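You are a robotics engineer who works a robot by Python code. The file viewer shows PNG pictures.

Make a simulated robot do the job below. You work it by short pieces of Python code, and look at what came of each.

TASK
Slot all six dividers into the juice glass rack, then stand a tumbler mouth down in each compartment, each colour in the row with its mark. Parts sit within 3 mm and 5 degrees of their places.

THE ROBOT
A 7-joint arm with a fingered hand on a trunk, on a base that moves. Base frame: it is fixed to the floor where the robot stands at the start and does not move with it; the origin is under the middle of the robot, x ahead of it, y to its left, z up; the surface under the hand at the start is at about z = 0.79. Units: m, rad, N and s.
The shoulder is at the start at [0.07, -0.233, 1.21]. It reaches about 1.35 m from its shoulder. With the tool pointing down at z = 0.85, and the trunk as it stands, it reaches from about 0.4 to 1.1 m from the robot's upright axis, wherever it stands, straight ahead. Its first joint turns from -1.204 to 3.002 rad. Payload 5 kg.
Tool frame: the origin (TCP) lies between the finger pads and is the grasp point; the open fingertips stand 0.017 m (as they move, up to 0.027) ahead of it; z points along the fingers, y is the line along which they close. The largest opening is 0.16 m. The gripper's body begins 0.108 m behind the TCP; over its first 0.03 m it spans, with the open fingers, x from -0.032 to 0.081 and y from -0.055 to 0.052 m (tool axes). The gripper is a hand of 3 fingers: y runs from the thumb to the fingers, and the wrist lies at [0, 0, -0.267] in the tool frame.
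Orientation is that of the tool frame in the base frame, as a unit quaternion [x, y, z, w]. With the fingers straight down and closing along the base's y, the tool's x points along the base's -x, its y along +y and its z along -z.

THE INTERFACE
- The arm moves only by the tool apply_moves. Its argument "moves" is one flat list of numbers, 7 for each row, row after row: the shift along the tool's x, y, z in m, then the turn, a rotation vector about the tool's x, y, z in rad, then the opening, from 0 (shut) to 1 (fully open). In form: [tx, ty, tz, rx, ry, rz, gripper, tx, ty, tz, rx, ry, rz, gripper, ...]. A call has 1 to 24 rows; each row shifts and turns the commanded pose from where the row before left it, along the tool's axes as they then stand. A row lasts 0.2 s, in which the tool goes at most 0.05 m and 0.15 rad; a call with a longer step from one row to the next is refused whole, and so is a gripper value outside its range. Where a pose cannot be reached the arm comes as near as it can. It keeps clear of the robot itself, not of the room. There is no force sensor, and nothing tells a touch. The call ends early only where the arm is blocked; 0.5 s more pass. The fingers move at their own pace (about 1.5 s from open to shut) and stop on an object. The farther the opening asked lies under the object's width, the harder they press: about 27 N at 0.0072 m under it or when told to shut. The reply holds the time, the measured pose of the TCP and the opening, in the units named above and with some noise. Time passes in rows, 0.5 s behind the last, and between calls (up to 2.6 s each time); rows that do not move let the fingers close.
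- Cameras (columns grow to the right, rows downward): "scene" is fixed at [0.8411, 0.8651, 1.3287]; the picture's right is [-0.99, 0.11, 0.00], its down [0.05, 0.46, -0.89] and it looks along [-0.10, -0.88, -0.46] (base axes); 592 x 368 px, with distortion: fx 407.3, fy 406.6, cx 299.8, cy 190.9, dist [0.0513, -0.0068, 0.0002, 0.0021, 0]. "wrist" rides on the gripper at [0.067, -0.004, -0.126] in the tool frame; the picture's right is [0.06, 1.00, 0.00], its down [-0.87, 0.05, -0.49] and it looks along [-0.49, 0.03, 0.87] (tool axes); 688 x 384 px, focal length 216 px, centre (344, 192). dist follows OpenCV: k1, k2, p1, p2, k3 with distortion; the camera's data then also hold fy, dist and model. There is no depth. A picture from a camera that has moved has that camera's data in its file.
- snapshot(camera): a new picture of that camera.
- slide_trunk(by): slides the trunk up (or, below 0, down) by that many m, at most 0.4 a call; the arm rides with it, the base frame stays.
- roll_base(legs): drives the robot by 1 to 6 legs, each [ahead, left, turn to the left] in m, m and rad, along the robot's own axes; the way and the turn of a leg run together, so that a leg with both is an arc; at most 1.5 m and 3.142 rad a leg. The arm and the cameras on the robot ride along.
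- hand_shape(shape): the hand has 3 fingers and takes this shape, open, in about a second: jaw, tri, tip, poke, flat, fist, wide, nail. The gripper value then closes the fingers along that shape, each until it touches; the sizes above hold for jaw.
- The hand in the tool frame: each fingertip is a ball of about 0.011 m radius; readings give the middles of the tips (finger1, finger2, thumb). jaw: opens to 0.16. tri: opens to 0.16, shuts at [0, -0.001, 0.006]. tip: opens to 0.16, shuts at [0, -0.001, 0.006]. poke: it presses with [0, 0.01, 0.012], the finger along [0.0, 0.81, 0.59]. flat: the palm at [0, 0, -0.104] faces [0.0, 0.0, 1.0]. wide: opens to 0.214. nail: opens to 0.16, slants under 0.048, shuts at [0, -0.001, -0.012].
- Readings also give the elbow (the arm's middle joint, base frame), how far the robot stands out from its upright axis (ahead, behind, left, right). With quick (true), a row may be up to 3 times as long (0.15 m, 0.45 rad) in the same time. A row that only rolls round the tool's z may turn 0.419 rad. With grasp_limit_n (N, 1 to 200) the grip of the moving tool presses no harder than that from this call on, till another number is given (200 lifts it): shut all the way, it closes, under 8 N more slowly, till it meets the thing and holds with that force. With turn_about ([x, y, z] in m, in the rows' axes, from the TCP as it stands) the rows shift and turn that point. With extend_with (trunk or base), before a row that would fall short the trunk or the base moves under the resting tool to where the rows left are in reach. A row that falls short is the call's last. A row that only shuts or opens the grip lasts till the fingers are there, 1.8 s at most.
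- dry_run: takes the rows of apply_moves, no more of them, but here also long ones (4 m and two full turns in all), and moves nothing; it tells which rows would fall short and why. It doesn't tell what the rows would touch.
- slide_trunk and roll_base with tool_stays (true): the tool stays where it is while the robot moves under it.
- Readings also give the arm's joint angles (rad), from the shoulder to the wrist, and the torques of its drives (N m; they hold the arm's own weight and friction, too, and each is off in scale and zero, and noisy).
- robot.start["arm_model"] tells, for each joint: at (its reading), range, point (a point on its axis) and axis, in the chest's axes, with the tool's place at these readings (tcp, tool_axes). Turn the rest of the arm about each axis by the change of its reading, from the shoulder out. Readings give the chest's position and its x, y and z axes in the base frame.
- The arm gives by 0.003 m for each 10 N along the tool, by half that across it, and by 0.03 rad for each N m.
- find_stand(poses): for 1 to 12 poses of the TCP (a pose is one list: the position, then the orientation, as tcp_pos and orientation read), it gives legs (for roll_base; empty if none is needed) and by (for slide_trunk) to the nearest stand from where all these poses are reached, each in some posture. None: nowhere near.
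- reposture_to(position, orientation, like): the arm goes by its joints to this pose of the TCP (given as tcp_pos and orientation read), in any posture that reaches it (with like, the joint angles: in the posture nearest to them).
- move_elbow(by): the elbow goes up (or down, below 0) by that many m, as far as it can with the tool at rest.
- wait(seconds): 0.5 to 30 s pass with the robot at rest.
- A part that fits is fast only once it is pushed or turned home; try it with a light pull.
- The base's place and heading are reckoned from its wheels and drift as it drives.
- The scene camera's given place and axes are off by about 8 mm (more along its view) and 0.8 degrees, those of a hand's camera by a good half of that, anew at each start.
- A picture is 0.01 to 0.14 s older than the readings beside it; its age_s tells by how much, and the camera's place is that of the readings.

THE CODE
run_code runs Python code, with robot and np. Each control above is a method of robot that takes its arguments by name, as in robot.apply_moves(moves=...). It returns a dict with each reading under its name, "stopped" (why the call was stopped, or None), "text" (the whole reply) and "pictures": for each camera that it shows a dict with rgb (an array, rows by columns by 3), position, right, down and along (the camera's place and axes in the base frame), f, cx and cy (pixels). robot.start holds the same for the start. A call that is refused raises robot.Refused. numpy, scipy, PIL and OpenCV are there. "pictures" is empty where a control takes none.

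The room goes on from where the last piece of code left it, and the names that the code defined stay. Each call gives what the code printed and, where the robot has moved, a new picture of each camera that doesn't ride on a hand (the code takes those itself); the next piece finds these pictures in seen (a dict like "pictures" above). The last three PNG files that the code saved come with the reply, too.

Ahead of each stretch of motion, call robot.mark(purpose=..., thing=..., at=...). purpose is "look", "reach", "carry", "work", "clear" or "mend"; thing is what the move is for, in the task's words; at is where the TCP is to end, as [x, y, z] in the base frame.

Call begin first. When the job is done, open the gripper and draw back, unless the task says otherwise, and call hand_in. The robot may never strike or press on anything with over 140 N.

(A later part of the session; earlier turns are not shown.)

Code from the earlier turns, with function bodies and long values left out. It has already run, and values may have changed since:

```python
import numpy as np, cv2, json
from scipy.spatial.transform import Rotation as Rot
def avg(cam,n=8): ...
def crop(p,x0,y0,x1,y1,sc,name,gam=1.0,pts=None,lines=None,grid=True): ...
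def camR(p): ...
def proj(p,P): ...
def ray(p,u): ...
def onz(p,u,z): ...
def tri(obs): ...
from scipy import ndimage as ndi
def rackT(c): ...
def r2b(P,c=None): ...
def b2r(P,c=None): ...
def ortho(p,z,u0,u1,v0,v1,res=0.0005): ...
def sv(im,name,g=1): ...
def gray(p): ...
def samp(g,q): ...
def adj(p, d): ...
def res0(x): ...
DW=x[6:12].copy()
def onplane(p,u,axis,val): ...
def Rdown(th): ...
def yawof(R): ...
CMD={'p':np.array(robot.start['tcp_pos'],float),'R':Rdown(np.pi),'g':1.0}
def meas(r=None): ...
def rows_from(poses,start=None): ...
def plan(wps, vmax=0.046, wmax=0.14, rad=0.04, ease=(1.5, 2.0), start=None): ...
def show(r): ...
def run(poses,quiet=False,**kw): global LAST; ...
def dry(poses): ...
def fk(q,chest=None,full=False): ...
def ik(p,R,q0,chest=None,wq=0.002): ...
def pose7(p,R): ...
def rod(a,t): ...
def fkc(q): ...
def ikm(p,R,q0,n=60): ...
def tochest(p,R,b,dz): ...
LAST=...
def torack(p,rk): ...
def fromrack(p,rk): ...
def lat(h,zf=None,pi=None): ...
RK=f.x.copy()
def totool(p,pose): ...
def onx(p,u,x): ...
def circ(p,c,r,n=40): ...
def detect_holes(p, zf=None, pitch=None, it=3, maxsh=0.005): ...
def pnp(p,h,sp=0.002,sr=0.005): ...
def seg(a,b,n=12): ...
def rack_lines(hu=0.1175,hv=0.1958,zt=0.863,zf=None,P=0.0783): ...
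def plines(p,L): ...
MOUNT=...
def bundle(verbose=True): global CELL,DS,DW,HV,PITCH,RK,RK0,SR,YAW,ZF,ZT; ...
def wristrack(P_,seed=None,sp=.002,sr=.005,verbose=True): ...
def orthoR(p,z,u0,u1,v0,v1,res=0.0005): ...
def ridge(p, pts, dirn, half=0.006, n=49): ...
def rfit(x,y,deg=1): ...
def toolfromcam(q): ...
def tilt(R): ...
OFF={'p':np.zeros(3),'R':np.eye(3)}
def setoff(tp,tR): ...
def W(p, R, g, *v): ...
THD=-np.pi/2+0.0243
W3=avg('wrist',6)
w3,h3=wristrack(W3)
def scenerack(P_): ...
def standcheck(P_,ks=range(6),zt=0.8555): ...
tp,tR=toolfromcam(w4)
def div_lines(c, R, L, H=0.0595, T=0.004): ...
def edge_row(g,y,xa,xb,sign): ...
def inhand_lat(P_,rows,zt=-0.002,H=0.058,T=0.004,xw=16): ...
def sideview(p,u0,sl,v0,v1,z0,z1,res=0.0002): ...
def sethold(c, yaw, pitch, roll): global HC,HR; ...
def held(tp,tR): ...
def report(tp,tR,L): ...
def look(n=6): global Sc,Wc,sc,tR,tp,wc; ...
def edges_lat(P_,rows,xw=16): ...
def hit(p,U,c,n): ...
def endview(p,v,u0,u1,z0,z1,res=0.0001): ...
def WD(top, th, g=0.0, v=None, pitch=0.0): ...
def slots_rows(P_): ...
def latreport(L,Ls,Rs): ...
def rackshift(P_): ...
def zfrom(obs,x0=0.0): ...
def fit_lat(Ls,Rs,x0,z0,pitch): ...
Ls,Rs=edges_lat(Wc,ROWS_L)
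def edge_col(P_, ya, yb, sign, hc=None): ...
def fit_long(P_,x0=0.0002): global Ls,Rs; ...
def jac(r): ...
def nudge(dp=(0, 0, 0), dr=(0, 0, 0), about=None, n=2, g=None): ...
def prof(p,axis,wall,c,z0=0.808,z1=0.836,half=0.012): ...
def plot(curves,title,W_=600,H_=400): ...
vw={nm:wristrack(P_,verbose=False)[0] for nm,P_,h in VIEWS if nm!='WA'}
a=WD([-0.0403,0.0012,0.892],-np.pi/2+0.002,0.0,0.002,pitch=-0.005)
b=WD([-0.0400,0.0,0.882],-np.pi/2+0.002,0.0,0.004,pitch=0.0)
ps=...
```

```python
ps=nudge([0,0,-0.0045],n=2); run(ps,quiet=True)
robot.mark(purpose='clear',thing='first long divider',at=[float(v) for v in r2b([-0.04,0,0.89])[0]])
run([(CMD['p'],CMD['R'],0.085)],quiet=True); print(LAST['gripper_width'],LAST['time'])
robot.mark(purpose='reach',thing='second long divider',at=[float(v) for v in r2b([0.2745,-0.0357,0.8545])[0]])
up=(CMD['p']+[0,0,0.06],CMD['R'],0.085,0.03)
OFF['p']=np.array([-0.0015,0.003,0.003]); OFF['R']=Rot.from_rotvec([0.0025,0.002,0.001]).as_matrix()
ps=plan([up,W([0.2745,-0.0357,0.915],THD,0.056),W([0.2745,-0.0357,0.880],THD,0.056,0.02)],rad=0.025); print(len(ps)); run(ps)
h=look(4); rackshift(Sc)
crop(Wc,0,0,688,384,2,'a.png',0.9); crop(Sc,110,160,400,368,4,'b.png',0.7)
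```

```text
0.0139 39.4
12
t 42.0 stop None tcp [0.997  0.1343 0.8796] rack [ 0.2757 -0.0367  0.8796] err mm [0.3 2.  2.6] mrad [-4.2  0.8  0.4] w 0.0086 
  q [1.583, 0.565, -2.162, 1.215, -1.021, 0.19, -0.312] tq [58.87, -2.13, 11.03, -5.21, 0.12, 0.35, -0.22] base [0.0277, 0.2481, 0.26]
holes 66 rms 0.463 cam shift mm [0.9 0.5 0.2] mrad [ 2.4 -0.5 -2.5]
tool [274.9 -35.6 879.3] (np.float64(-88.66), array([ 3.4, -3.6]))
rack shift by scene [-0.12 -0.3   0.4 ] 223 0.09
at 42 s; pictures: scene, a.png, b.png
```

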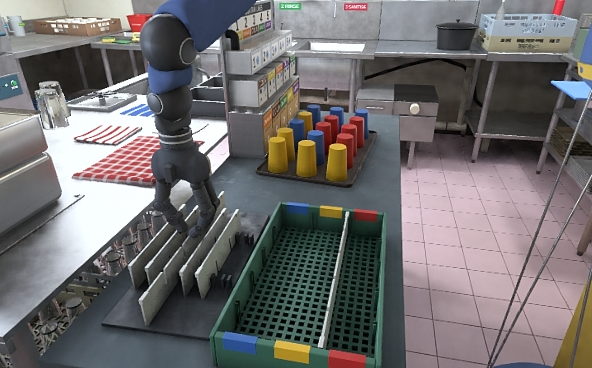

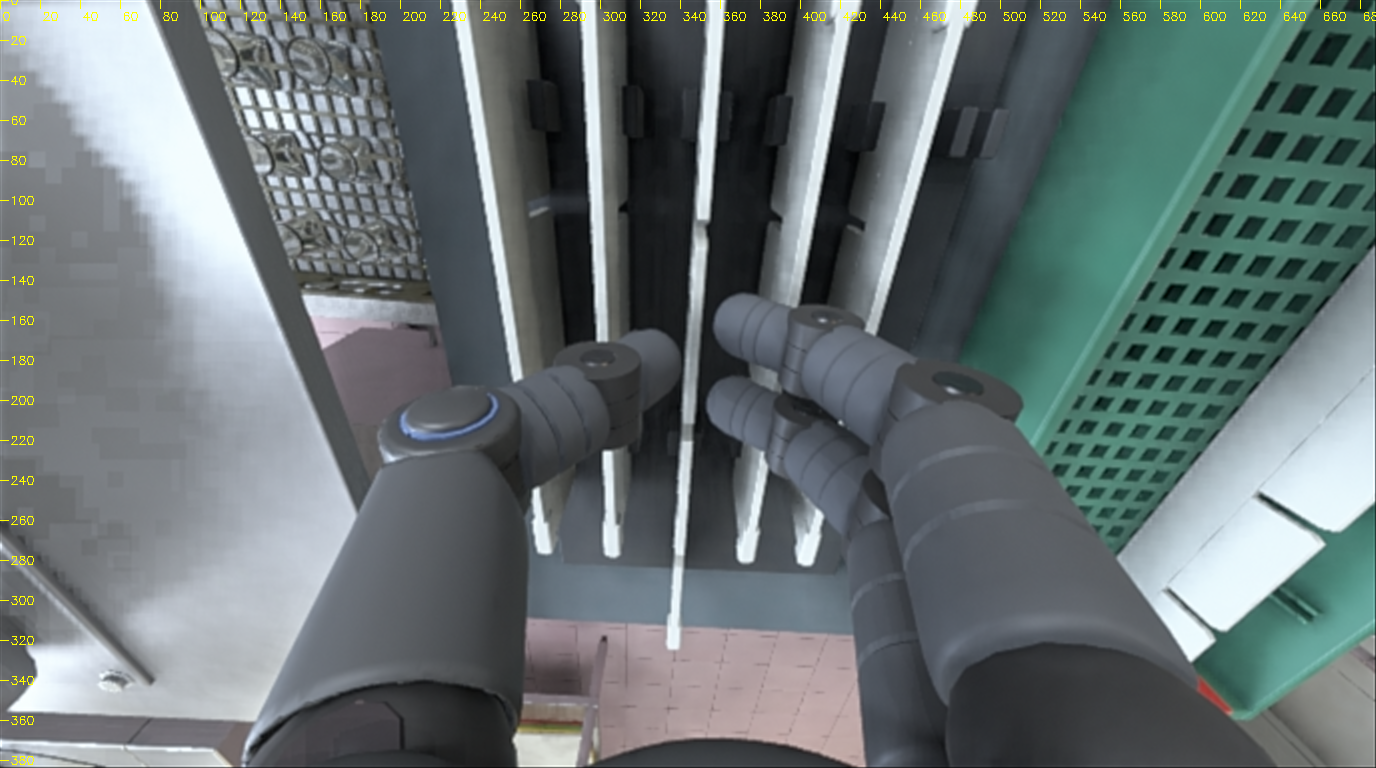

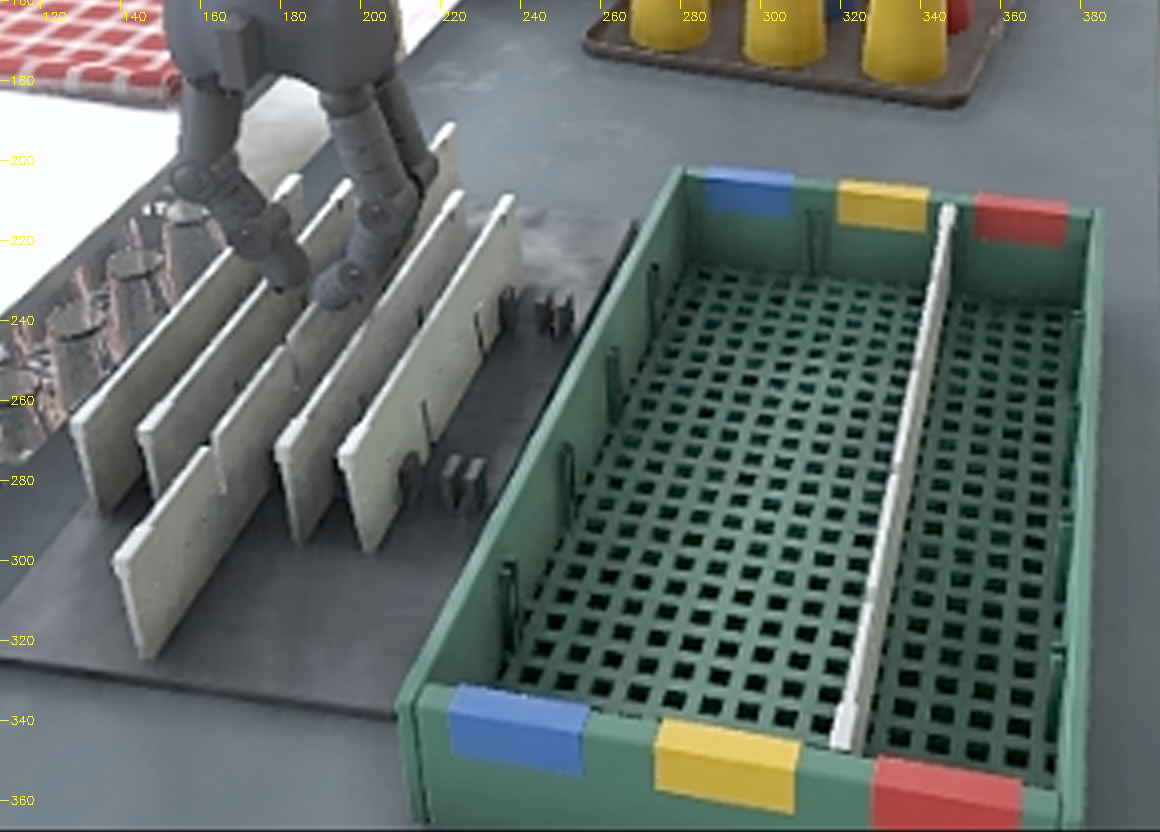

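```python
standcheck(Sc,range(1,6))
def toolcam(P_):
    m=adj(MOUNT,DW); m['rgb']=P_['rgb']; return m
def standtool(P_,z,offs=(-2,-1,0,1,2)):
    m=toolcam(P_); xs=np.r_[np.arange(-0.09,-0.05,0.002),np.arange(0.0,0.085,0.002)]; o=[]
    for k in offs:
        y0=0.034*k; r=ridge(m,np.c_[xs,np.full(len(xs),y0),np.full(len(xs),z)],[0,1,0],0.009)
        try: c,n,sg=rfit(xs,y0+r[:,0]); print(k,f'y {c[1]*1e3:.2f} slope {c[0]*1e3:.1f} n {n} w {np.nanmedian(r[:,1])*1e3:.1f}',end=' | '); o.append(c)
        except Exception as e: print(k,'none',end=' | ')
    print(); return o
z=tp[2]-0.856; standtool(Wc,z)
m=toolcam(Wc); crop(Wc,320,90,380,135,12,'a.png',1.3); crop(Wc,310,200,370,335,7,'b.png',1.3)
def colscan(P_,z,y0,x0,x1):
    m=toolcam(P_); xs=np.arange(x0,x1,0.0001); q=proj(m,np.c_[xs,np.full(len(xs),y0),np.full(len(xs),z)])
    v=ndi.map_coordinates(P_['rgb'][...,0].astype(float),[q[:,1],q[:,0]],order=3); d=np.gradient(ndi.gaussian_filter1d(v,4))
    return 'rise at %.1f (%.1f), fall at %.1f (%.1f)'%(xs[d.argmax()]*1e3,d.max(),xs[d.argmin()]*1e3,d.min())
for a,b in ((0.03,0.055),(-0.05,-0.025),(-0.13,-0.105),(-0.215,-0.19)): print(colscan(Wc,z,0.0005,a,b))
print('W3',[colscan(W3,-0.002,0.0018,a,b) for a,b in ((0.03,0.055),(-0.05,-0.025),(-0.13,-0.105),(-0.215,-0.19))])
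```

```text
1 u 210.2 sl -0.0244 n92 | 2 u 240.6 sl -0.0242 n83 | 3 u 274.5 sl -0.0240 n66 | 4 u 308.4 sl -0.0243 n73 | 5 u 342.3 sl -0.0253 n69 | 
-2 y -68.04 slope 2.1 n 47 w 4.1 | -1 y -33.95 slope 1.1 n 61 w 4.4 | 0 y 0.01 slope 0.6 n 59 w 5.0 | 1 y 33.13 slope -5.7 n 52 w 7.2 | 2 y 65.02 slope -1.1 n 40 w 4.4 | 
rise at 44.2 (8.2), fall at 41.6 (-2.2)
rise at -36.1 (2.9), fall at -45.3 (-4.9)
rise at -117.2 (2.8), fall at -126.2 (-1.6)
rise at -201.2 (3.0), fall at -214.2 (-0.7)
W3 ['rise at 44.1 (6.1), fall at 38.6 (-1.9)', 'rise at -36.3 (7.2), fall at -44.8 (-4.3)', 'rise at -115.8 (2.8), fall at -125.6 (-1.9)', 'rise at -198.3 (2.5), fall at -195.0 (-0.4)']
at 42 s; pictures: a.png, b.png
```

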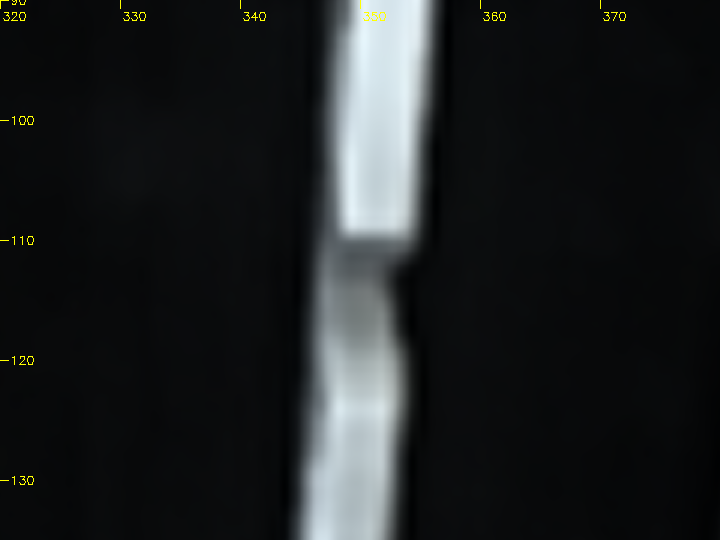

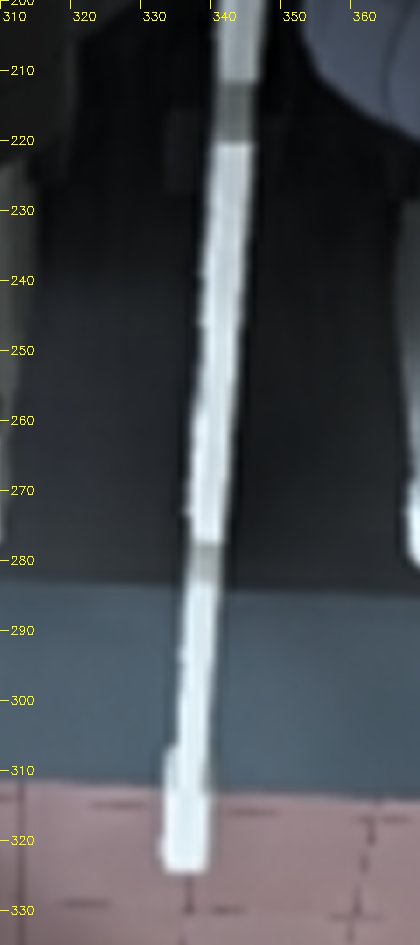

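```python
run(plan([(CMD['p']+rackT(RK)[0]@np.array([-0.0002,0.0003,0.8548-tp[2]]),CMD['R'],0.056,0.012)],ease=(1,1.5)))
Wg=avg('wrist',3); standtool(Wg,-0.001)
run([(CMD['p'],CMD['R'],0.0)],quiet=True); print(LAST['gripper_width'],LAST['fingertips'])
robot.mark(purpose='carry',thing='second long divider',at=[float(v) for v in r2b([0.04,0,0.852])[0]])
up=(CMD['p']+[0,0,0.04],CMD['R'],0.0,0.016); up2=(CMD['p']+[0,0,0.088],CMD['R'],0.0,0.028)
OFF['p']=np.array([-0.0012,0.002,0.0015]); OFF['R']=Rot.from_rotvec([0.001,0.002,-0.001]).as_matrix()
sethold([0,0.0008,-0.0035],0,0.003,0.0)
ps=plan([up,up2,WD([0.0375,0,0.944],-np.pi/2,0.0,0.035),WD([0.0375,0,0.924],-np.pi/2,0.0,0.014)],rad=[0.01,0.012,0.018]); print(len(ps)); run(ps)
h=look(4); fit_long(Wc,0.0); report(tp,tR,.398); latreport(.398,Ls,Rs); standcheck(Sc,(1,2,4,5))
crop(Wc,0,0,688,384,2,'a.png',0.9); crop(Sc,110,160,400,368,4,'b.png',0.7)
```

```text
t 43.1 stop None tcp [0.9955 0.1342 0.8581] rack [ 0.2743 -0.0373  0.8581] err mm [-1.1  1.5  5.6] mrad [-2.2  4.7  3.2] w 0.0082 
  q [1.55, 0.552, -2.161, 1.18, -1.005, 0.194, -0.326] tq [49.26, -3.09, 6.84, -2.61, 0.05, 0.69, -0.23] base [0.0277, 0.2481, 0.26]
-2 y -66.53 slope 2.3 n 43 w 3.9 | -1 y -34.07 slope 1.3 n 56 w 4.2 | 0 y 0.14 slope 1.1 n 61 w 4.9 | 1 y 34.85 slope 2.6 n 46 w 9.4 | 2 y 63.78 slope 1.1 n 42 w 4.1 | 
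0.0012 [[0.0151, 0.0093, 0.0063], [-0.0147, 0.0083, 0.0055], [-0.0002, -0.0109, 0.004]]
14
t 47.4 stop None tcp [0.7829 0.2439 0.92  ] rack [ 0.038  -0.0001  0.92  ] err mm [-0.9  2.3  1. ] mrad [-1.6 -1.3 -3.3] w 0.0012 
  q [1.609, 0.604, -2.072, 1.777, -1.103, -0.072, 0.159] tq [49.42, -2.02, 12.82, -0.85, 0.19, 0.38, -0.41] base [0.0276, 0.2481, 0.26]
holes 85 rms 0.135 cam shift mm [ 1.  -0.1 -0.8] mrad [ 0.8 -2.4 -0.4]
tool [ 37.4   1.9 920.1] (np.float64(-90.08), array([ 5.4, -4.3]))
rows [(np.float64(229.1), np.float64(47.3)), (np.float64(297.9), np.float64(21.1)), (np.float64(345.5), np.float64(39.5))] ((np.float64(353.17299976717453), np.float64(117.59999999999968)), np.float64(33.334946586621754))
[-0.2327 -0.4972 -0.991 ] pitch 0.004673357745090695 z0 -2.994925656750333e-05
hold [ 0.    1.   -0.03] yaw 0.0011 pitch 0.0047 roll -0.0488 slopes 0.001 0.0013
top mid [ 36.4   1.9 920.1] bottom ends [  39.2 -197.1  860.1] [ 40.2 200.9 860.3] (np.float64(-90.14), array([54.1,  0.3]))
bottom centre line (-end, mid, +end) [39.14 39.67 40.19] 79 0.13
top centre line (-end, mid, +end) [35.95 36.41 36.88] 79 0.13
1 u 210.2 sl -0.0247 n95 | 2 u 237.1 sl -0.0243 n95 | 4 u 308.5 sl -0.0245 n94 | 5 u 342.4 sl -0.0254 n92 |
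at 47 s; pictures: scene, a.png, b.png
```

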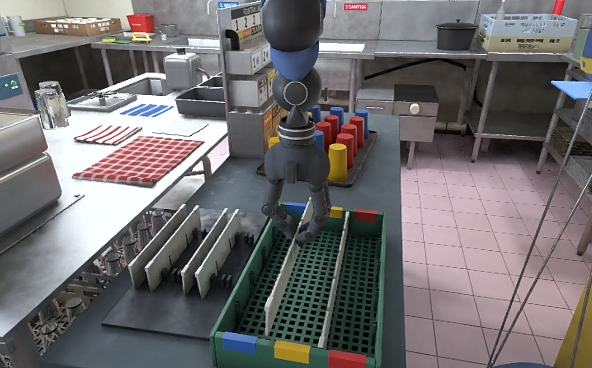

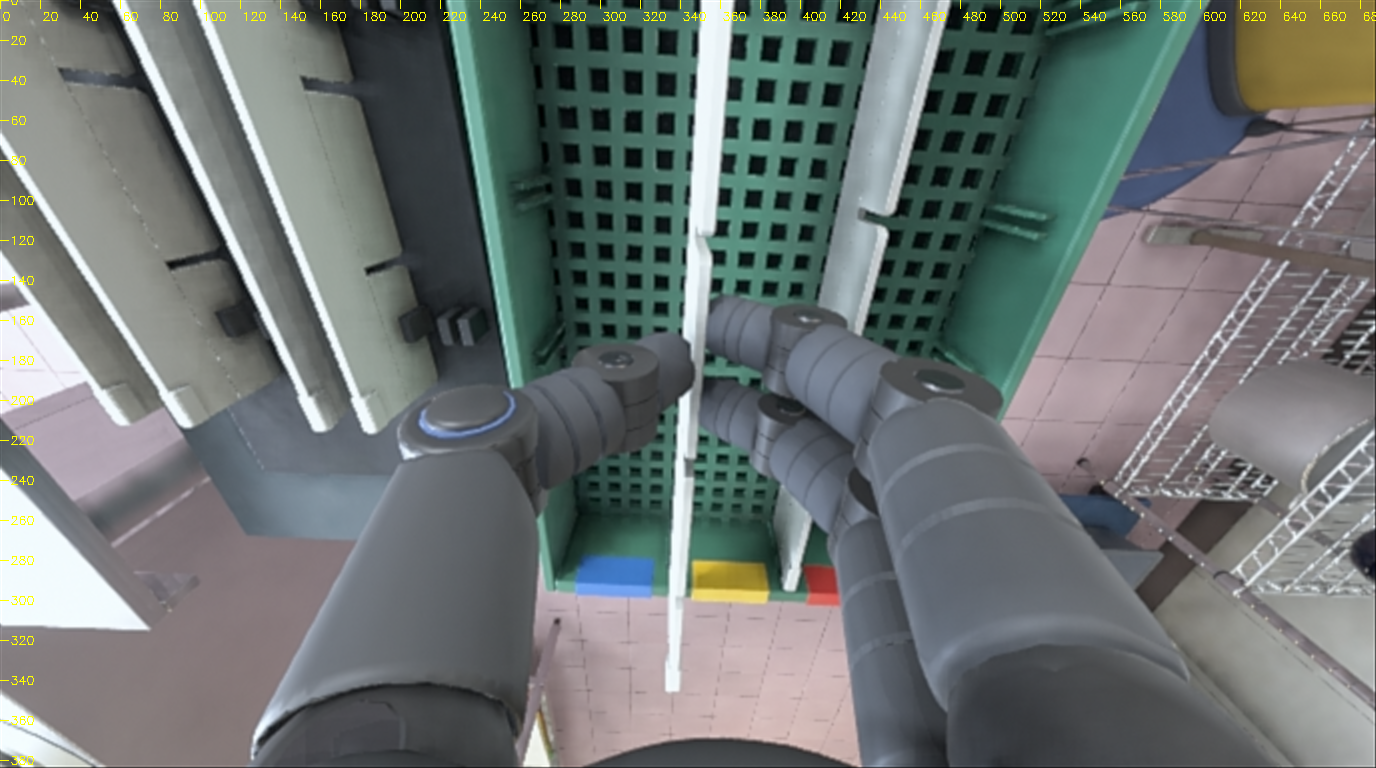

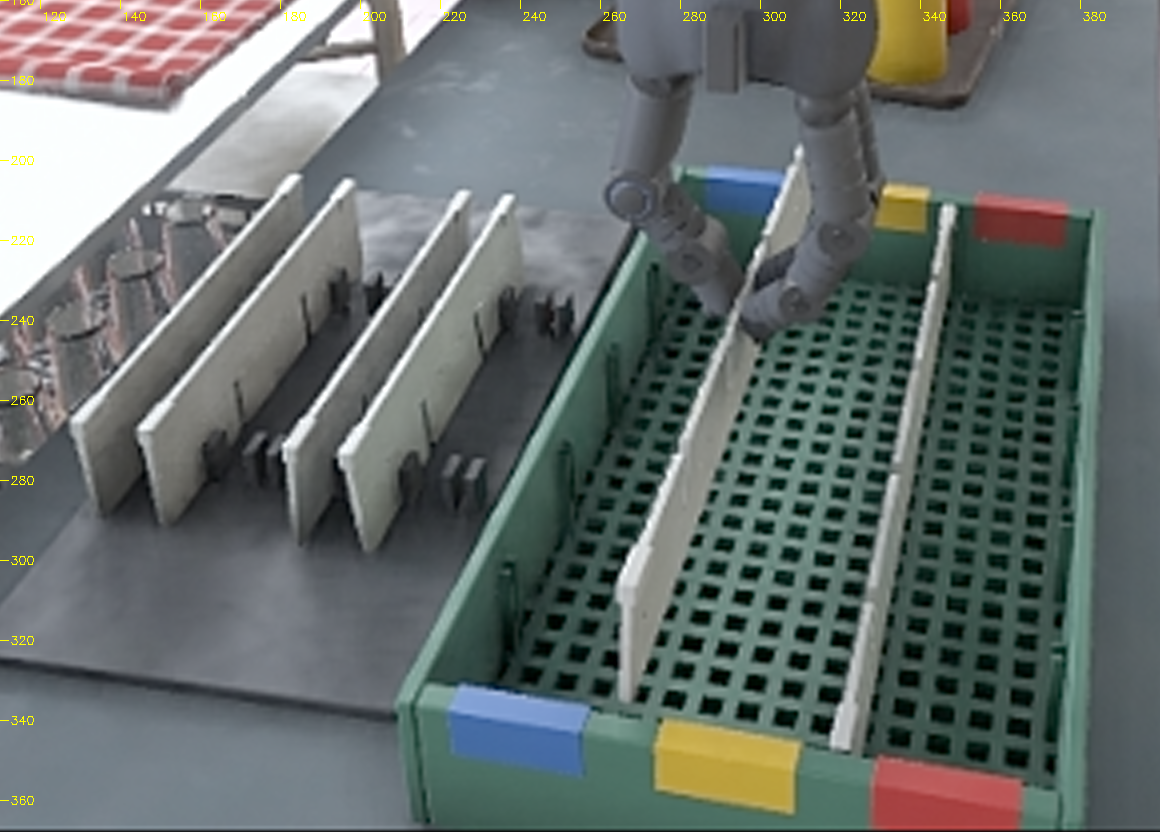

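```python
print(onz(m,[(353.7,119.9)],-0.0042)[0],onz(m,[(353.2,117.6)],0.0002)[0])
def WB(bot,th,g=0.0,v=None,roll=0.0,pitch=0.0):
    # by the middle of the bottom edge; roll = dy/dz of the divider against upright, in the upright tool's axes
    Rd=Rdown(th)@rod([0,1,0],-pitch)@rod([1,0,0],-roll); R=Rd@HR.T; top=np.array(bot)-0.06*Rd[:,2]; w=W(top-R@HC,R,g)
    return w if v is None else w+(v,)
setoff(tp,tR); T0=-np.pi/2-0.0011
a=WB([0.0416,-0.0003,0.8595],T0,0.0,0.002,roll=-0.054); b=WB([0.0416,-0.0003,0.8400],T0,0.0,0.006,roll=-0.054); c=WB([0.0370,-0.0003,0.8392],T0,0.0,0.0012,roll=-0.054)
RR=rackT(RK)[0]; report(b2r(a[0])[0]+OFF['p'],OFF['R']@RR.T@a[1],.398)
ps=plan([a,b],ease=(.5,1.5),rad=0.001); ps+=plan([c],ease=(.5,.5),start=ps[-1]); print(len(ps)); run(ps)
h=look(4); fit_long(Wc,0.0); report(tp,tR,.398); latreport(.398,Ls,Rs)
```

```text
[ 0.043   0.0011 -0.0042] [0.0434 0.001  0.0002]
OFF mm [-2.1  3.9  1.1] mrad [-0.3 -3.4 -2.4]
top mid [ 38.4  -0.3 919.4] bottom ends [  41.4 -199.3  859.5] [ 41.8 198.7 859.5] (np.float64(-90.06), array([54. , -0.1]))
11
t 49.9 stop None tcp [0.7804 0.2428 0.9027] rack [ 0.0359 -0.0019  0.9027] err mm [-0.1  2.5  4.7] mrad [-1.7 -4.3 -3.1] w 0.0015 
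  q [1.583, 0.604, -2.075, 1.763, -1.086, -0.091, 0.143] tq [45.68, -1.95, 9.24, -0.33, -0.26, 0.53, -0.34] base [0.0276, 0.2481, 0.26]
holes 78 rms 0.148 cam shift mm [ 1.3 -0.1 -1.2] mrad [ 1.3 -0.  -0.1]
tool [ 36.7  -0.7 901.2] (np.float64(-90.04), array([ 4.8, -2.5]))
rows [(np.float64(229.6), np.float64(59.4)), (np.float64(298.1), np.float64(9.5)), (np.float64(345.5), np.float64(36.9))] ((np.float64(353.272222979138), np.float64(118.29999999999964)), np.float64(37.4256880387243))
[-0.8083 -0.7007 -0.9962] pitch 0.0011688558790820488 z0 -0.0006991226399959364
hold [ 0.   1.5 -0.7] yaw 0.0009 pitch 0.0012 roll -0.1034 slopes 0.0003 0.0014
top mid [ 35.2  -0.7 901.9] bottom ends [  41.3 -199.8  842.5] [ 41.9 198.2 842. ] (np.float64(-90.09), array([107.6,  -1.5]))
bottom centre line (-end, mid, +end) [41.22 41.65 42.08] 79 0.22
top centre line (-end, mid, +end) [34.94 35.16 35.37] 79 0.13
at 50 s; pictures: scene
```

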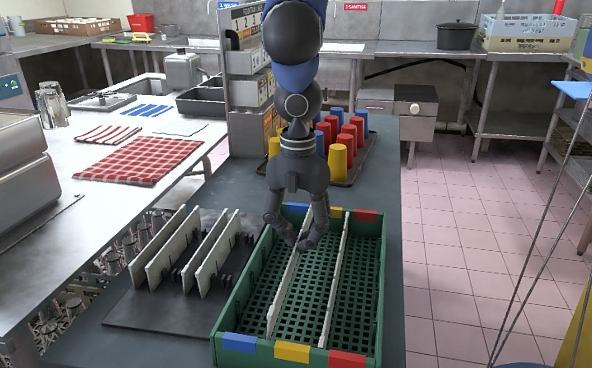

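```python
run(nudge([-0.0022,0.0004,0.0022],n=3))
h=look(4); fit_long(Wc,0.0); report(tp,tR,.398); latreport(.398,Ls,Rs)
```

```text
t 50.9 stop None tcp [0.7796 0.2445 0.9016] rack [ 0.0346 -0.0006  0.9016] err mm [1.  3.1 1.4] mrad [-2.9 -2.7 -3.1] w 0.0015 
  q [1.583, 0.604, -2.073, 1.772, -1.089, -0.096, 0.15] tq [49.33, -0.14, 12.23, 0.81, -0.57, 0.49, -0.17] base [0.0277, 0.2481, 0.26]
holes 76 rms 0.156 cam shift mm [1.6 0.  0.4] mrad [ 1.8 -0.  -0.1]
tool [ 33.7  -0.8 901.1] (np.float64(-89.99), array([ 5.2, -2.9]))
rows [(np.float64(229.4), np.float64(47.6)), (np.float64(297.6), np.float64(20.0)), (np.float64(345.4), np.float64(37.3))] ((np.float64(354.2213526480012), np.float64(118.39999999999964)), np.float64(51.42237819186256))
[-0.5384 -0.176  -0.8793] pitch 0.0021316201457156478 z0 -0.0002832512087200055
hold [ 0.    1.63 -0.28] yaw -0.0038 pitch 0.0021 roll -0.1314 slopes -0.0045 -0.003
top mid [ 32.1  -0.8 901.4] bottom ends [  41.  -199.8  842.1] [ 39.5 198.2 841.8] (np.float64(-89.78), array([135.4,  -0.3]))
bottom centre line (-end, mid, +end) [40.91 40.28 39.66] 76 0.25
top centre line (-end, mid, +end) [33.02 32.08 31.15] 79 0.13
at 51 s; pictures: scene
```

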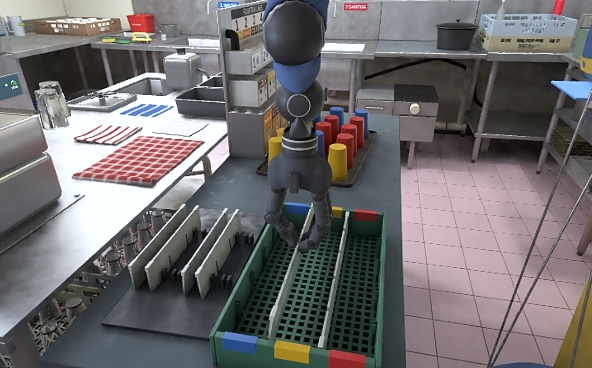

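```python
ps=nudge([0,0.0011,0.0003],n=1); ps=ps+ps; ps.append((ps[-1][0]+[0,0,-0.0025],ps[-1][1],0.0)); run(ps)
h=look(4); fit_long(Wc,0.0); report(tp,tR,.398); latreport(.398,Ls,Rs)
```

```text
t 52.0 stop None tcp [0.7795 0.2446 0.9009] rack [ 0.0345 -0.0005  0.9009] err mm [0.6 2.1 2.9] mrad [-1.3 -1.5 -3.1] w 0.0014 
  q [1.611, 0.599, -2.096, 1.78, -1.077, -0.077, 0.161] tq [50.59, -3.11, 12.05, -1.77, 0.17, 0.43, -0.25] base [0.0276, 0.2481, 0.26]
holes 78 rms 0.148 cam shift mm [ 1.2 -0.   0.4] mrad [ 0.5 -2.8 -1.2]
tool [ 34.1  -0.1 899.7] (np.float64(-90.0), array([ 3.4, -1.3]))
rows [(np.float64(229.6), np.float64(58.1)), (np.float64(298.6), np.float64(29.5)), (np.float64(346.9), np.float64(30.1))] ((np.float64(354.08138105695946), np.float64(117.99999999999966)), np.float64(65.60315402529802))
[-0.748  -1.1471 -2.3308] pitch 0.009763886353881871 z0 -0.000272761812494943
hold [ 0.    1.57 -0.27] yaw -0.0015 pitch 0.0098 roll -0.114 slopes -0.0018 -0.0013
top mid [ 32.6  -0.1 900. ] bottom ends [  39.9 -198.5  838.7] [ 39.3 199.5 842.1] (np.float64(-89.91), array([116.6,   8.6]))
bottom centre line (-end, mid, +end) [39.86 39.6  39.35] 79 0.14
top centre line (-end, mid, +end) [32.9  32.54 32.18] 79 0.12
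at 52 s; pictures: scene
```

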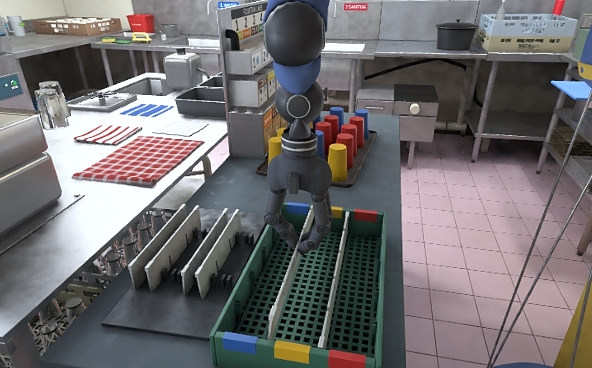

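```python
setoff(tp,tR); sethold([0,0.0012,-0.0002],0.0,0.004,-0.06)
a=WB([0.0404,-0.0002,0.8392],-np.pi/2-0.001,0.0,0.002,roll=0.0)
ps=plan([a],ease=(.5,.5),wmax=0.015); print(len(ps)); run(ps)
h=look(4); fit_long(Wc,0.0); report(tp,tR,.398); latreport(.398,Ls,Rs)
```

```text
OFF mm [-0.5  2.7  1.7] mrad [ 3.1 -1.5 -2.4]
5
t 53.3 stop None tcp [0.787  0.2414 0.8991] rack [ 0.0426 -0.0012  0.8991] err mm [1.1 1.4 1.9] mrad [-3.7  2.5  3.6] w 0.0014 
  q [1.602, 0.6, -2.087, 1.724, -1.08, 0.009, 0.108] tq [52.86, -1.18, 13.66, -1.02, 0.21, 0.31, -0.25] base [0.0276, 0.2481, 0.26]
holes 76 rms 0.142 cam shift mm [ 2.2  1.5 -1.3] mrad [ 0.7  0.  -0.7]
tool [ 41.6   0.1 898.4] (np.float64(-89.86), array([-61. , -10.7]))
rows [(np.float64(229.5), np.float64(56.9)), (np.float64(298.5), np.float64(28.5)), (np.float64(346.8), np.float64(32.6))] ((np.float64(353.5947567108342), np.float64(117.89999999999966)), np.float64(58.162833603753654))
[-0.675  -1.085  -2.2688] pitch 0.009831643786153532 z0 -0.0001992120561982002
hold [ 0.    1.34 -0.2 ] yaw 0.0022 pitch 0.0098 roll -0.0686 slopes 0.0018 0.0026
top mid [ 40.3   0.1 898.7] bottom ends [  40.6 -199.   838.8] [ 40.8 199.  838.5] (np.float64(-90.02), array([ 7.4, -0.9]))
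bottom centre line (-end, mid, +end) [40.58 40.73 40.89] 79 0.17
top centre line (-end, mid, +end) [40.26 40.27 40.28] 79 0.12
at 53 s; pictures: scene
```

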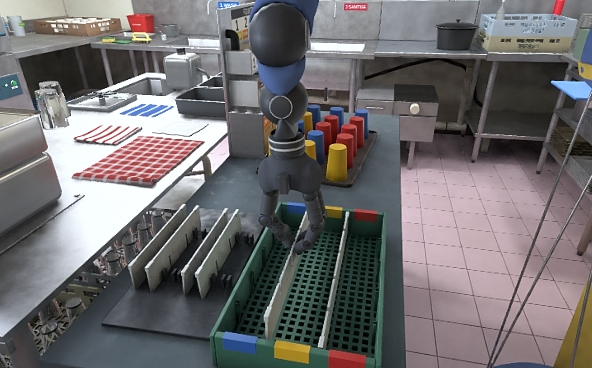

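```python
robot.mark(purpose='work',thing='second long divider',at=[float(v) for v in r2b([0.04,0,0.856])[0]])
setoff(tp,tR); sethold([0,0.0013,-0.0002],0.001,0.007,-0.075)
ps=plan([WD([0.0402,-0.0002,0.888],-np.pi/2-0.001,0.0,0.005),WD([0.0402,-0.0002,0.852],-np.pi/2-0.001,0.0,0.008)],ease=(.5,2.5),rad=0.001); print(len(ps)); run(ps)
h=look(4); fit_long(Wc,0.0); report(tp,tR,.398); latreport(.398,Ls,Rs)
crop(Wc,0,0,688,384,2,'a.png',0.9)
```

```text
OFF mm [-0.5  2.9  1.2] mrad [-3.5 -0.3  0.7]
9
t 55.3 stop None tcp [0.7856 0.2411 0.8568] rack [ 0.0414 -0.0019  0.8568] err mm [-0.2  1.3  6.3] mrad [-1.4  0.4  2.5] w 0.0012 
  q [1.541, 0.59, -2.091, 1.669, -1.038, -0.005, 0.068] tq [44.76, -0.81, 8.4, -1.1, 0.22, 0.35, -0.16] base [0.0276, 0.2481, 0.26]
holes 82 rms 0.163 cam shift mm [ 0.8  0.3 -0.1] mrad [ 2.  -2.  -1.2]
tool [ 41.7  -0.5 855.5] (np.float64(-89.85), array([-74.8,  -3.7]))
rows [(np.float64(229.6), np.float64(70.1)), (np.float64(298.1), np.float64(19.2)), (np.float64(345.6), np.float64(77.7))] ((np.float64(353.81004014604076), np.float64(118.29999999999964)), np.float64(54.37055555402175))
[-0.7848 -0.686  -1.0843] pitch 0.0018587312783938305 z0 -0.0006354575275046968
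hold [ 0.    1.41 -0.64] yaw 0.0025 pitch 0.0019 roll -0.082 slopes 0.0019 0.0031
top mid [ 40.3  -0.5 856.2] bottom ends [  40.8 -199.7  796.6] [ 40.8 198.3 795.9] (np.float64(-90.0), array([ 7. , -1.9]))
bottom centre line (-end, mid, +end) [40.66 40.78 40.9 ] 79 0.18
top centre line (-end, mid, +end) [40.46 40.34 40.22] 79 0.09
at 55 s; pictures: scene, a.png
```

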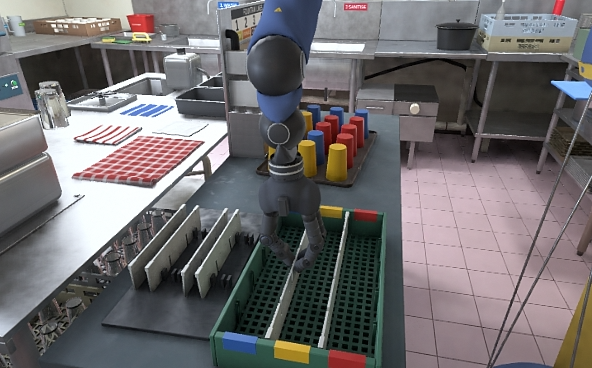

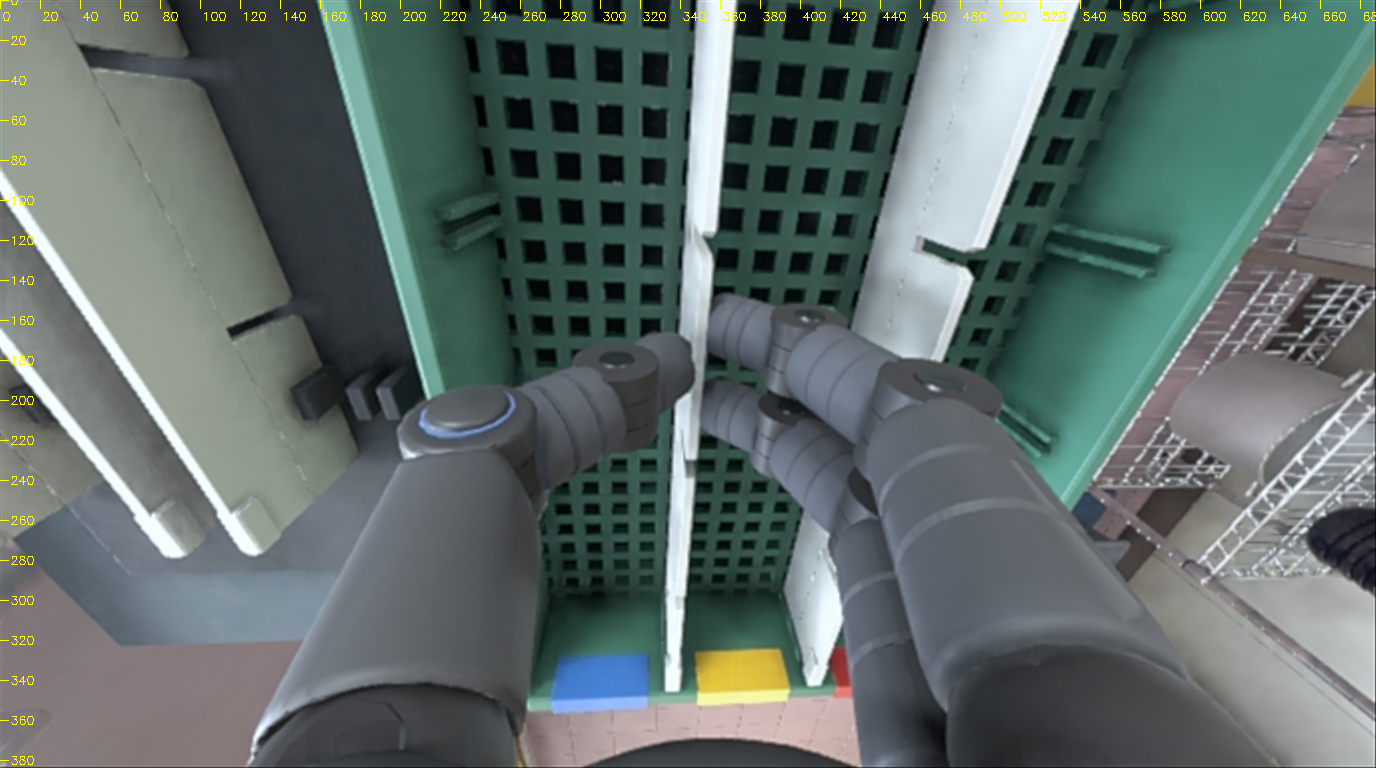

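```python
WL2=wc
def sideview2(p,u0,sl,lean,v0,v1,z0,z1,res=0.0002):
    vs=np.arange(v0,v1,res); zs=np.arange(z1,z0,-res); V,Z=np.meshgrid(vs,zs)
    q=proj(p,np.c_[u0+sl*(V.ravel()+0.036)+lean*(Z.ravel()-0.796)/0.06,V.ravel(),Z.ravel()]).astype(np.float32)
    im=cv2.remap(p['rgb'].astype(np.float32),q[:,0].reshape(V.shape),q[:,1].reshape(V.shape),cv2.INTER_CUBIC)
    for v in np.arange(np.ceil(v0*100)/100,v1,0.01):
        k=int(round((v-v0)/res)); im[:10,k:k+1]=(255,0,255); im[-10:,k:k+1]=(255,0,255)
    return im
sv(np.vstack([sideview2(wc,0.2066-0.002,-0.0243,0.0036,-0.16,0.10,0.79,0.862),sideview2(vw['W2'],0.2406-0.002,-0.0243,0,-0.16,0.10,0.79,0.862),sideview2(w3,0.3085-0.002,-0.0243,0,-0.16,0.10,0.79,0.862),sideview2(wc,-0.038,0,0,-0.16,0.10,0.79,0.862)]),'a.png',.8)
sv(orthoR(sc,0.856,.19,.36,-.18,.11,.00022),'b.png',1)
```

```text
at 55 s; pictures: a.png, b.png
```

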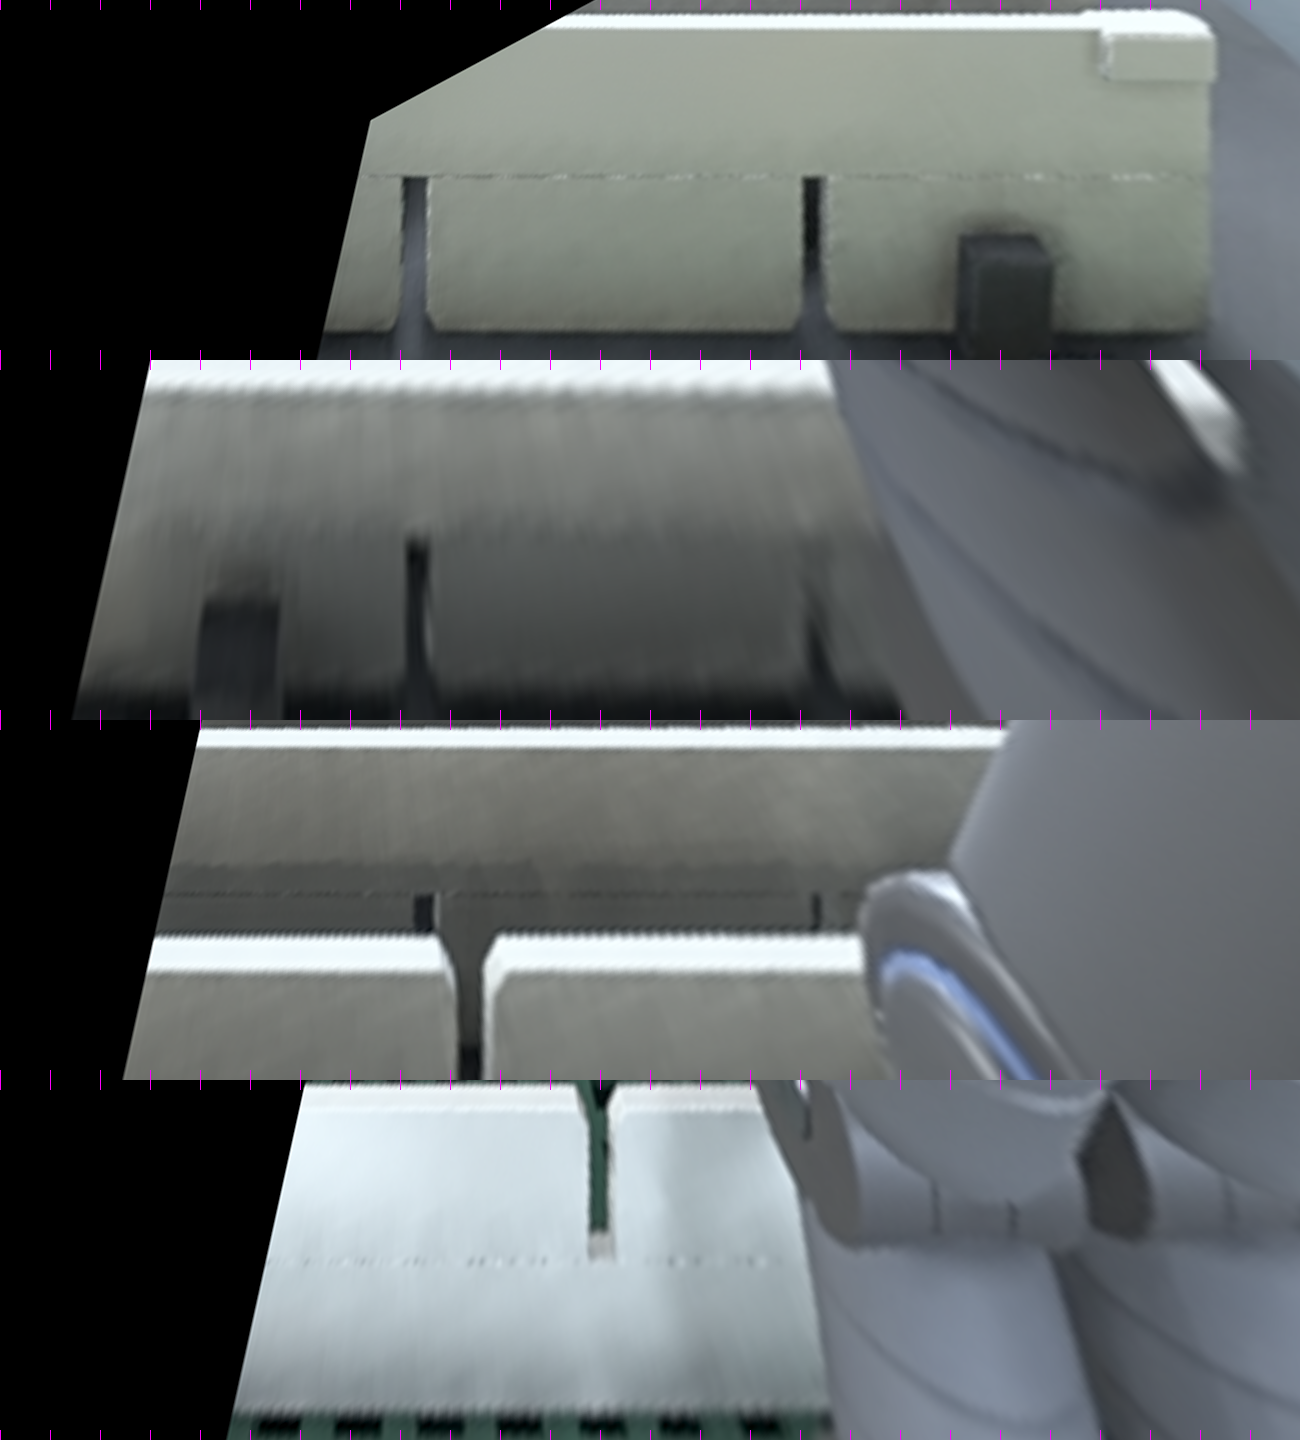

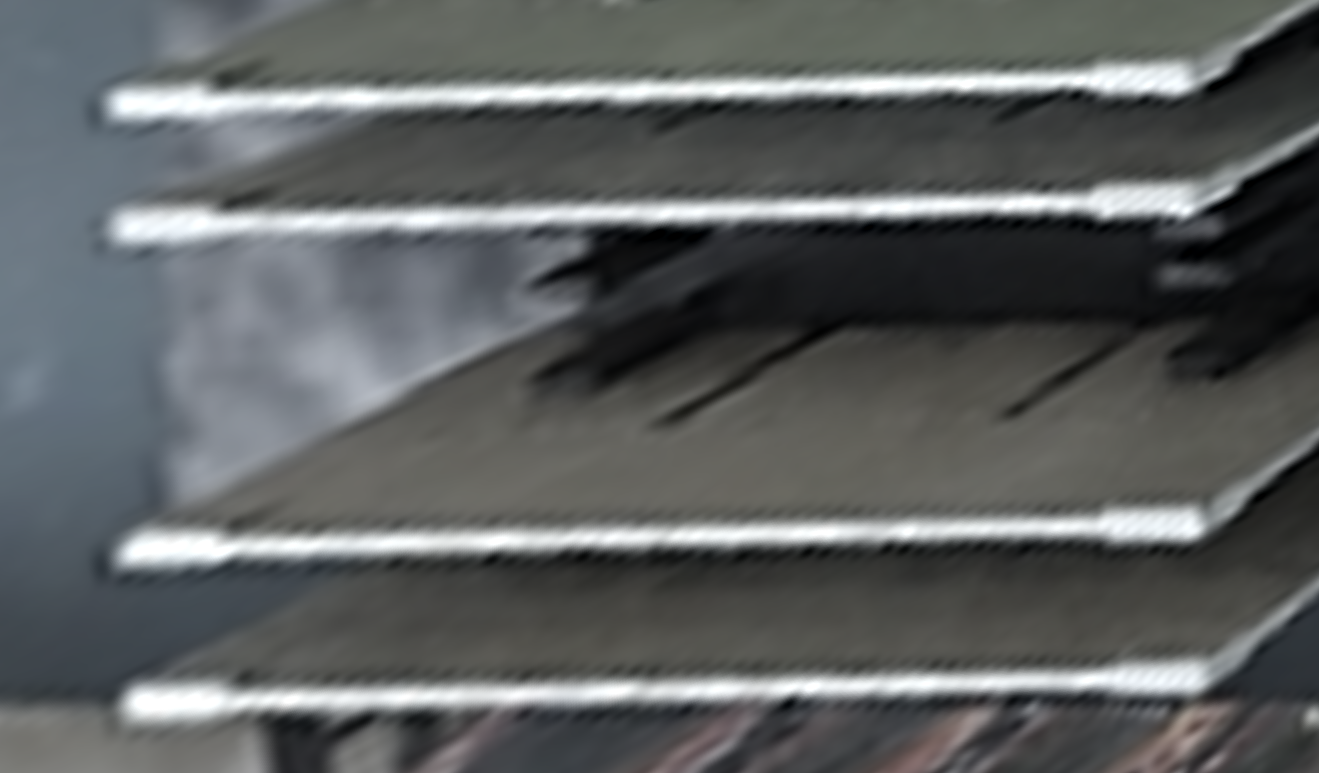

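```python
robot.mark(purpose='clear',thing='second long divider',at=[float(v) for v in r2b([0.04,0,0.89])[0]])
run(nudge([0,0,0.002],n=1)+[(CMD['p']+[0,0,0.002],CMD['R'],0.085)],quiet=True)
SU={1:(0.2074,-0.0369),2:(0.2406,-0.0361),3:(0.3085,-0.0344),4:(0.3424,-0.0335)}
robot.mark(purpose='reach',thing='first short divider',at=[float(v) for v in r2b([*SU[1],0.853])[0]])
up=(CMD['p']+[0,0,0.05],CMD['R'],0.085,0.03)
def off_stand(): OFF['p']=np.array([-0.0013,0.003,0.0024]); OFF['R']=Rot.from_rotvec([0.001,0.001,0.0005]).as_matrix()
off_stand()
ps=plan([up,W([*SU[1],0.908],THD,0.056),W([*SU[1],0.880],THD,0.056,0.02)],rad=0.025); print(len(ps)); run(ps)
h=look(4); standtool(Wc,tp[2]-0.856,offs=(-1,0)); print(colscan(Wc,tp[2]-0.856,-0.0025,-0.135,-0.105))
crop(Wc,0,0,688,384,2,'a.png',0.9)
```

```text
8
t 58.6 stop None tcp [0.9312 0.1543 0.8797] rack [ 0.2069 -0.0384  0.8797] err mm [-1.2  1.9  2.1] mrad [-2.7  2.7 -2.9] w 0.0088 
  q [1.585, 0.616, -2.135, 1.407, -1.026, 0.091, -0.201] tq [54.41, -3.16, 13.06, -2.79, 0.11, 0.35, -0.17] base [0.0276, 0.2481, 0.26]
holes 17 rms 0.093 cam shift mm [-0.2  0.6  0.2] mrad [ 2.4 -3.2 -2. ]
tool [207.6 -37.4 880.2] (np.float64(-88.82), array([ 2.5, -2.2]))
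-1 y -29.79 slope -2.0 n 61 w 4.3 | 0 y -2.54 slope -2.8 n 56 w 4.7 | 
rise at -120.7 (5.2), fall at -127.8 (-1.1)
at 59 s; pictures: scene, a.png
```

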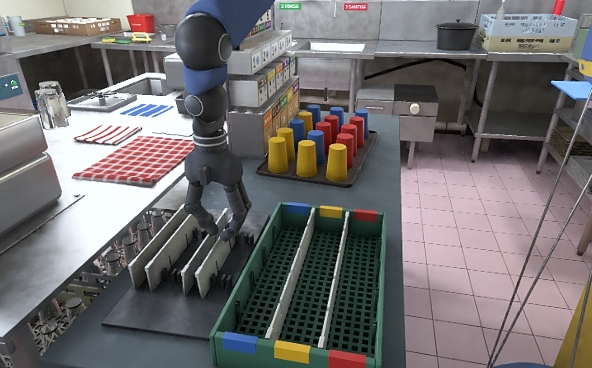

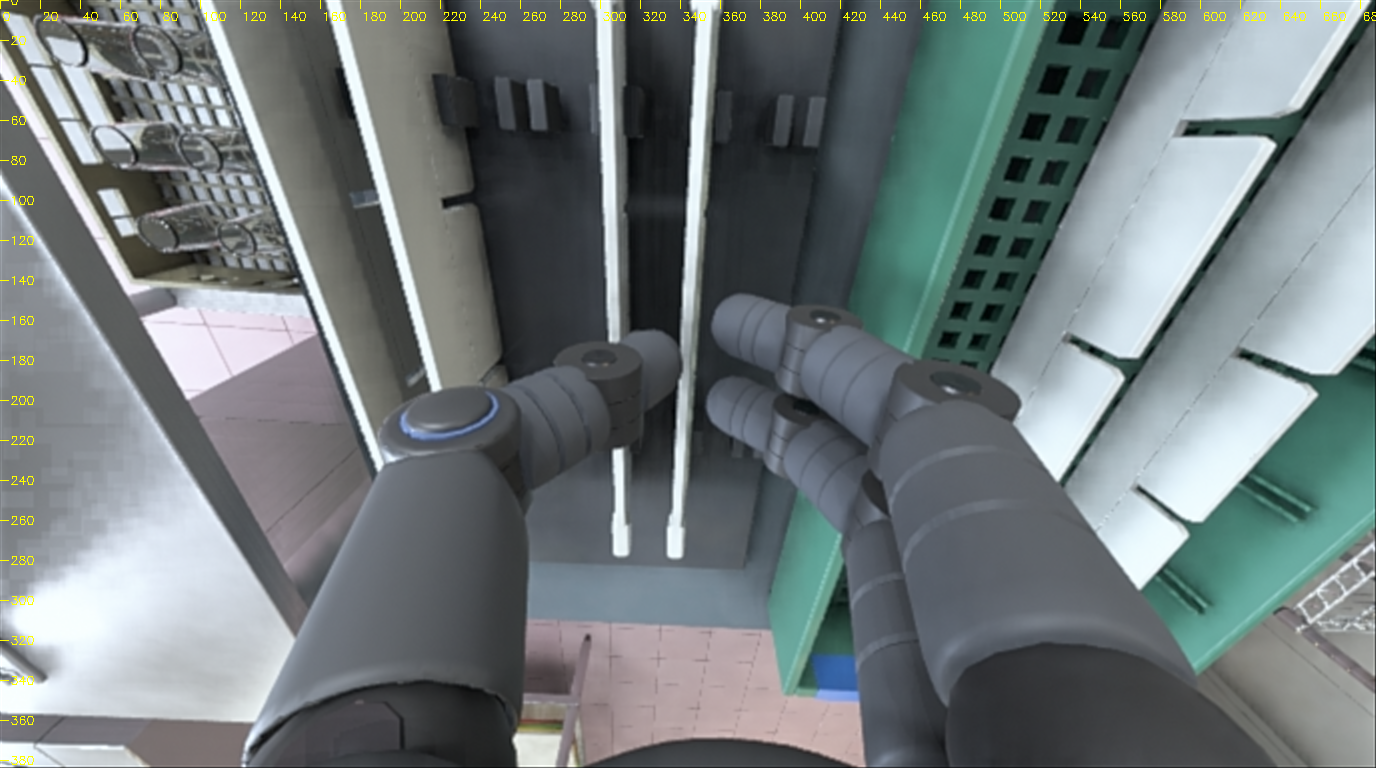

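```python
run(plan([(CMD['p']+rackT(RK)[0]@np.array([0.0,0.0007,0.8532-tp[2]]),CMD['R'],0.056,0.011)],ease=(1,1.5)))
Wg=avg('wrist',3); standtool(Wg,-0.002,offs=(-1,0))
run([(CMD['p'],CMD['R'],0.0)],quiet=True); print(LAST['gripper_width'],LAST['fingertips'])
def carry_short(vt,name):
    robot.mark(purpose='carry',thing=name,at=[float(v) for v in r2b([0,vt,0.853])[0]])
    up=(CMD['p']+[0,0,0.035],CMD['R'],0.0,0.016); up2=(CMD['p']+[0,0,0.09],CMD['R'],0.0,0.028)
    OFF['p']=np.array([-0.001,0.0025,0.0012]); OFF['R']=Rot.from_rotvec([0.0,0.0,0.0]).as_matrix()
    sethold([0,0.001,-0.0035],0,0.003,-0.055)
    ps=plan([up,up2,WB([0,vt,0.885],-np.pi+0.05,0.0,0.04),WB([0,vt,0.863],-np.pi,0.0,0.014)],rad=[0.01,0.015,0.015]); print(len(ps)); run(ps)
carry_short(-0.12,'first short divider')
h=look(4); standcheck(Sc,(2,4,5))
crop(Wc,0,0,688,384,2,'a.png',0.9); crop(Sc,250,140,400,300,7,'b.png',0.7)
```

```text
t 59.8 stop None tcp [0.9312 0.1554 0.8531] rack [ 0.2066 -0.0374  0.8531] err mm [-1.4  2.4  2.5] mrad [-2.7  2.7 -2.9] w 0.0088 
  q [1.546, 0.604, -2.135, 1.374, -1.002, 0.08, -0.213] tq [53.07, -1.83, 12.44, -3.92, 0.37, 0.48, -0.25] base [0.0277, 0.2481, 0.26]
-1 y -37.59 slope -2.1 n 58 w 4.2 | 0 y 0.77 slope -2.2 n 63 w 5.2 | 
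0.0001 [[0.014, 0.0102, 0.0057], [-0.0145, 0.0107, 0.0058], [0.0002, -0.01, 0.0029]]
18
t 65.4 stop None tcp [0.7085 0.1398 0.9219] rack [ 0.0001 -0.1223  0.9219] err mm [-0.5  1.2  3.6] mrad [-2.4  2.1  2.8] w 0.0002 
  q [1.524, 0.892, -1.951, 2.025, -1.154, -0.213, 1.665] tq [41.1, -0.18, 12.15, 2.88, 0.68, 0.67, -0.28] base [0.0276, 0.2481, 0.26]
holes 140 rms 0.136 cam shift mm [-2.5  0.5 -0. ] mrad [-0.8 -1.8 -2.5]
tool [  -1.7 -120.9  921. ] (np.float64(-179.95), array([ 0.1, 51.9]))
2 u 244.0 sl -0.0244 n94 | 4 u 308.5 sl -0.0244 n94 | 5 u 342.4 sl -0.0254 n92 |
at 65 s; pictures: scene, a.png, b.png
```

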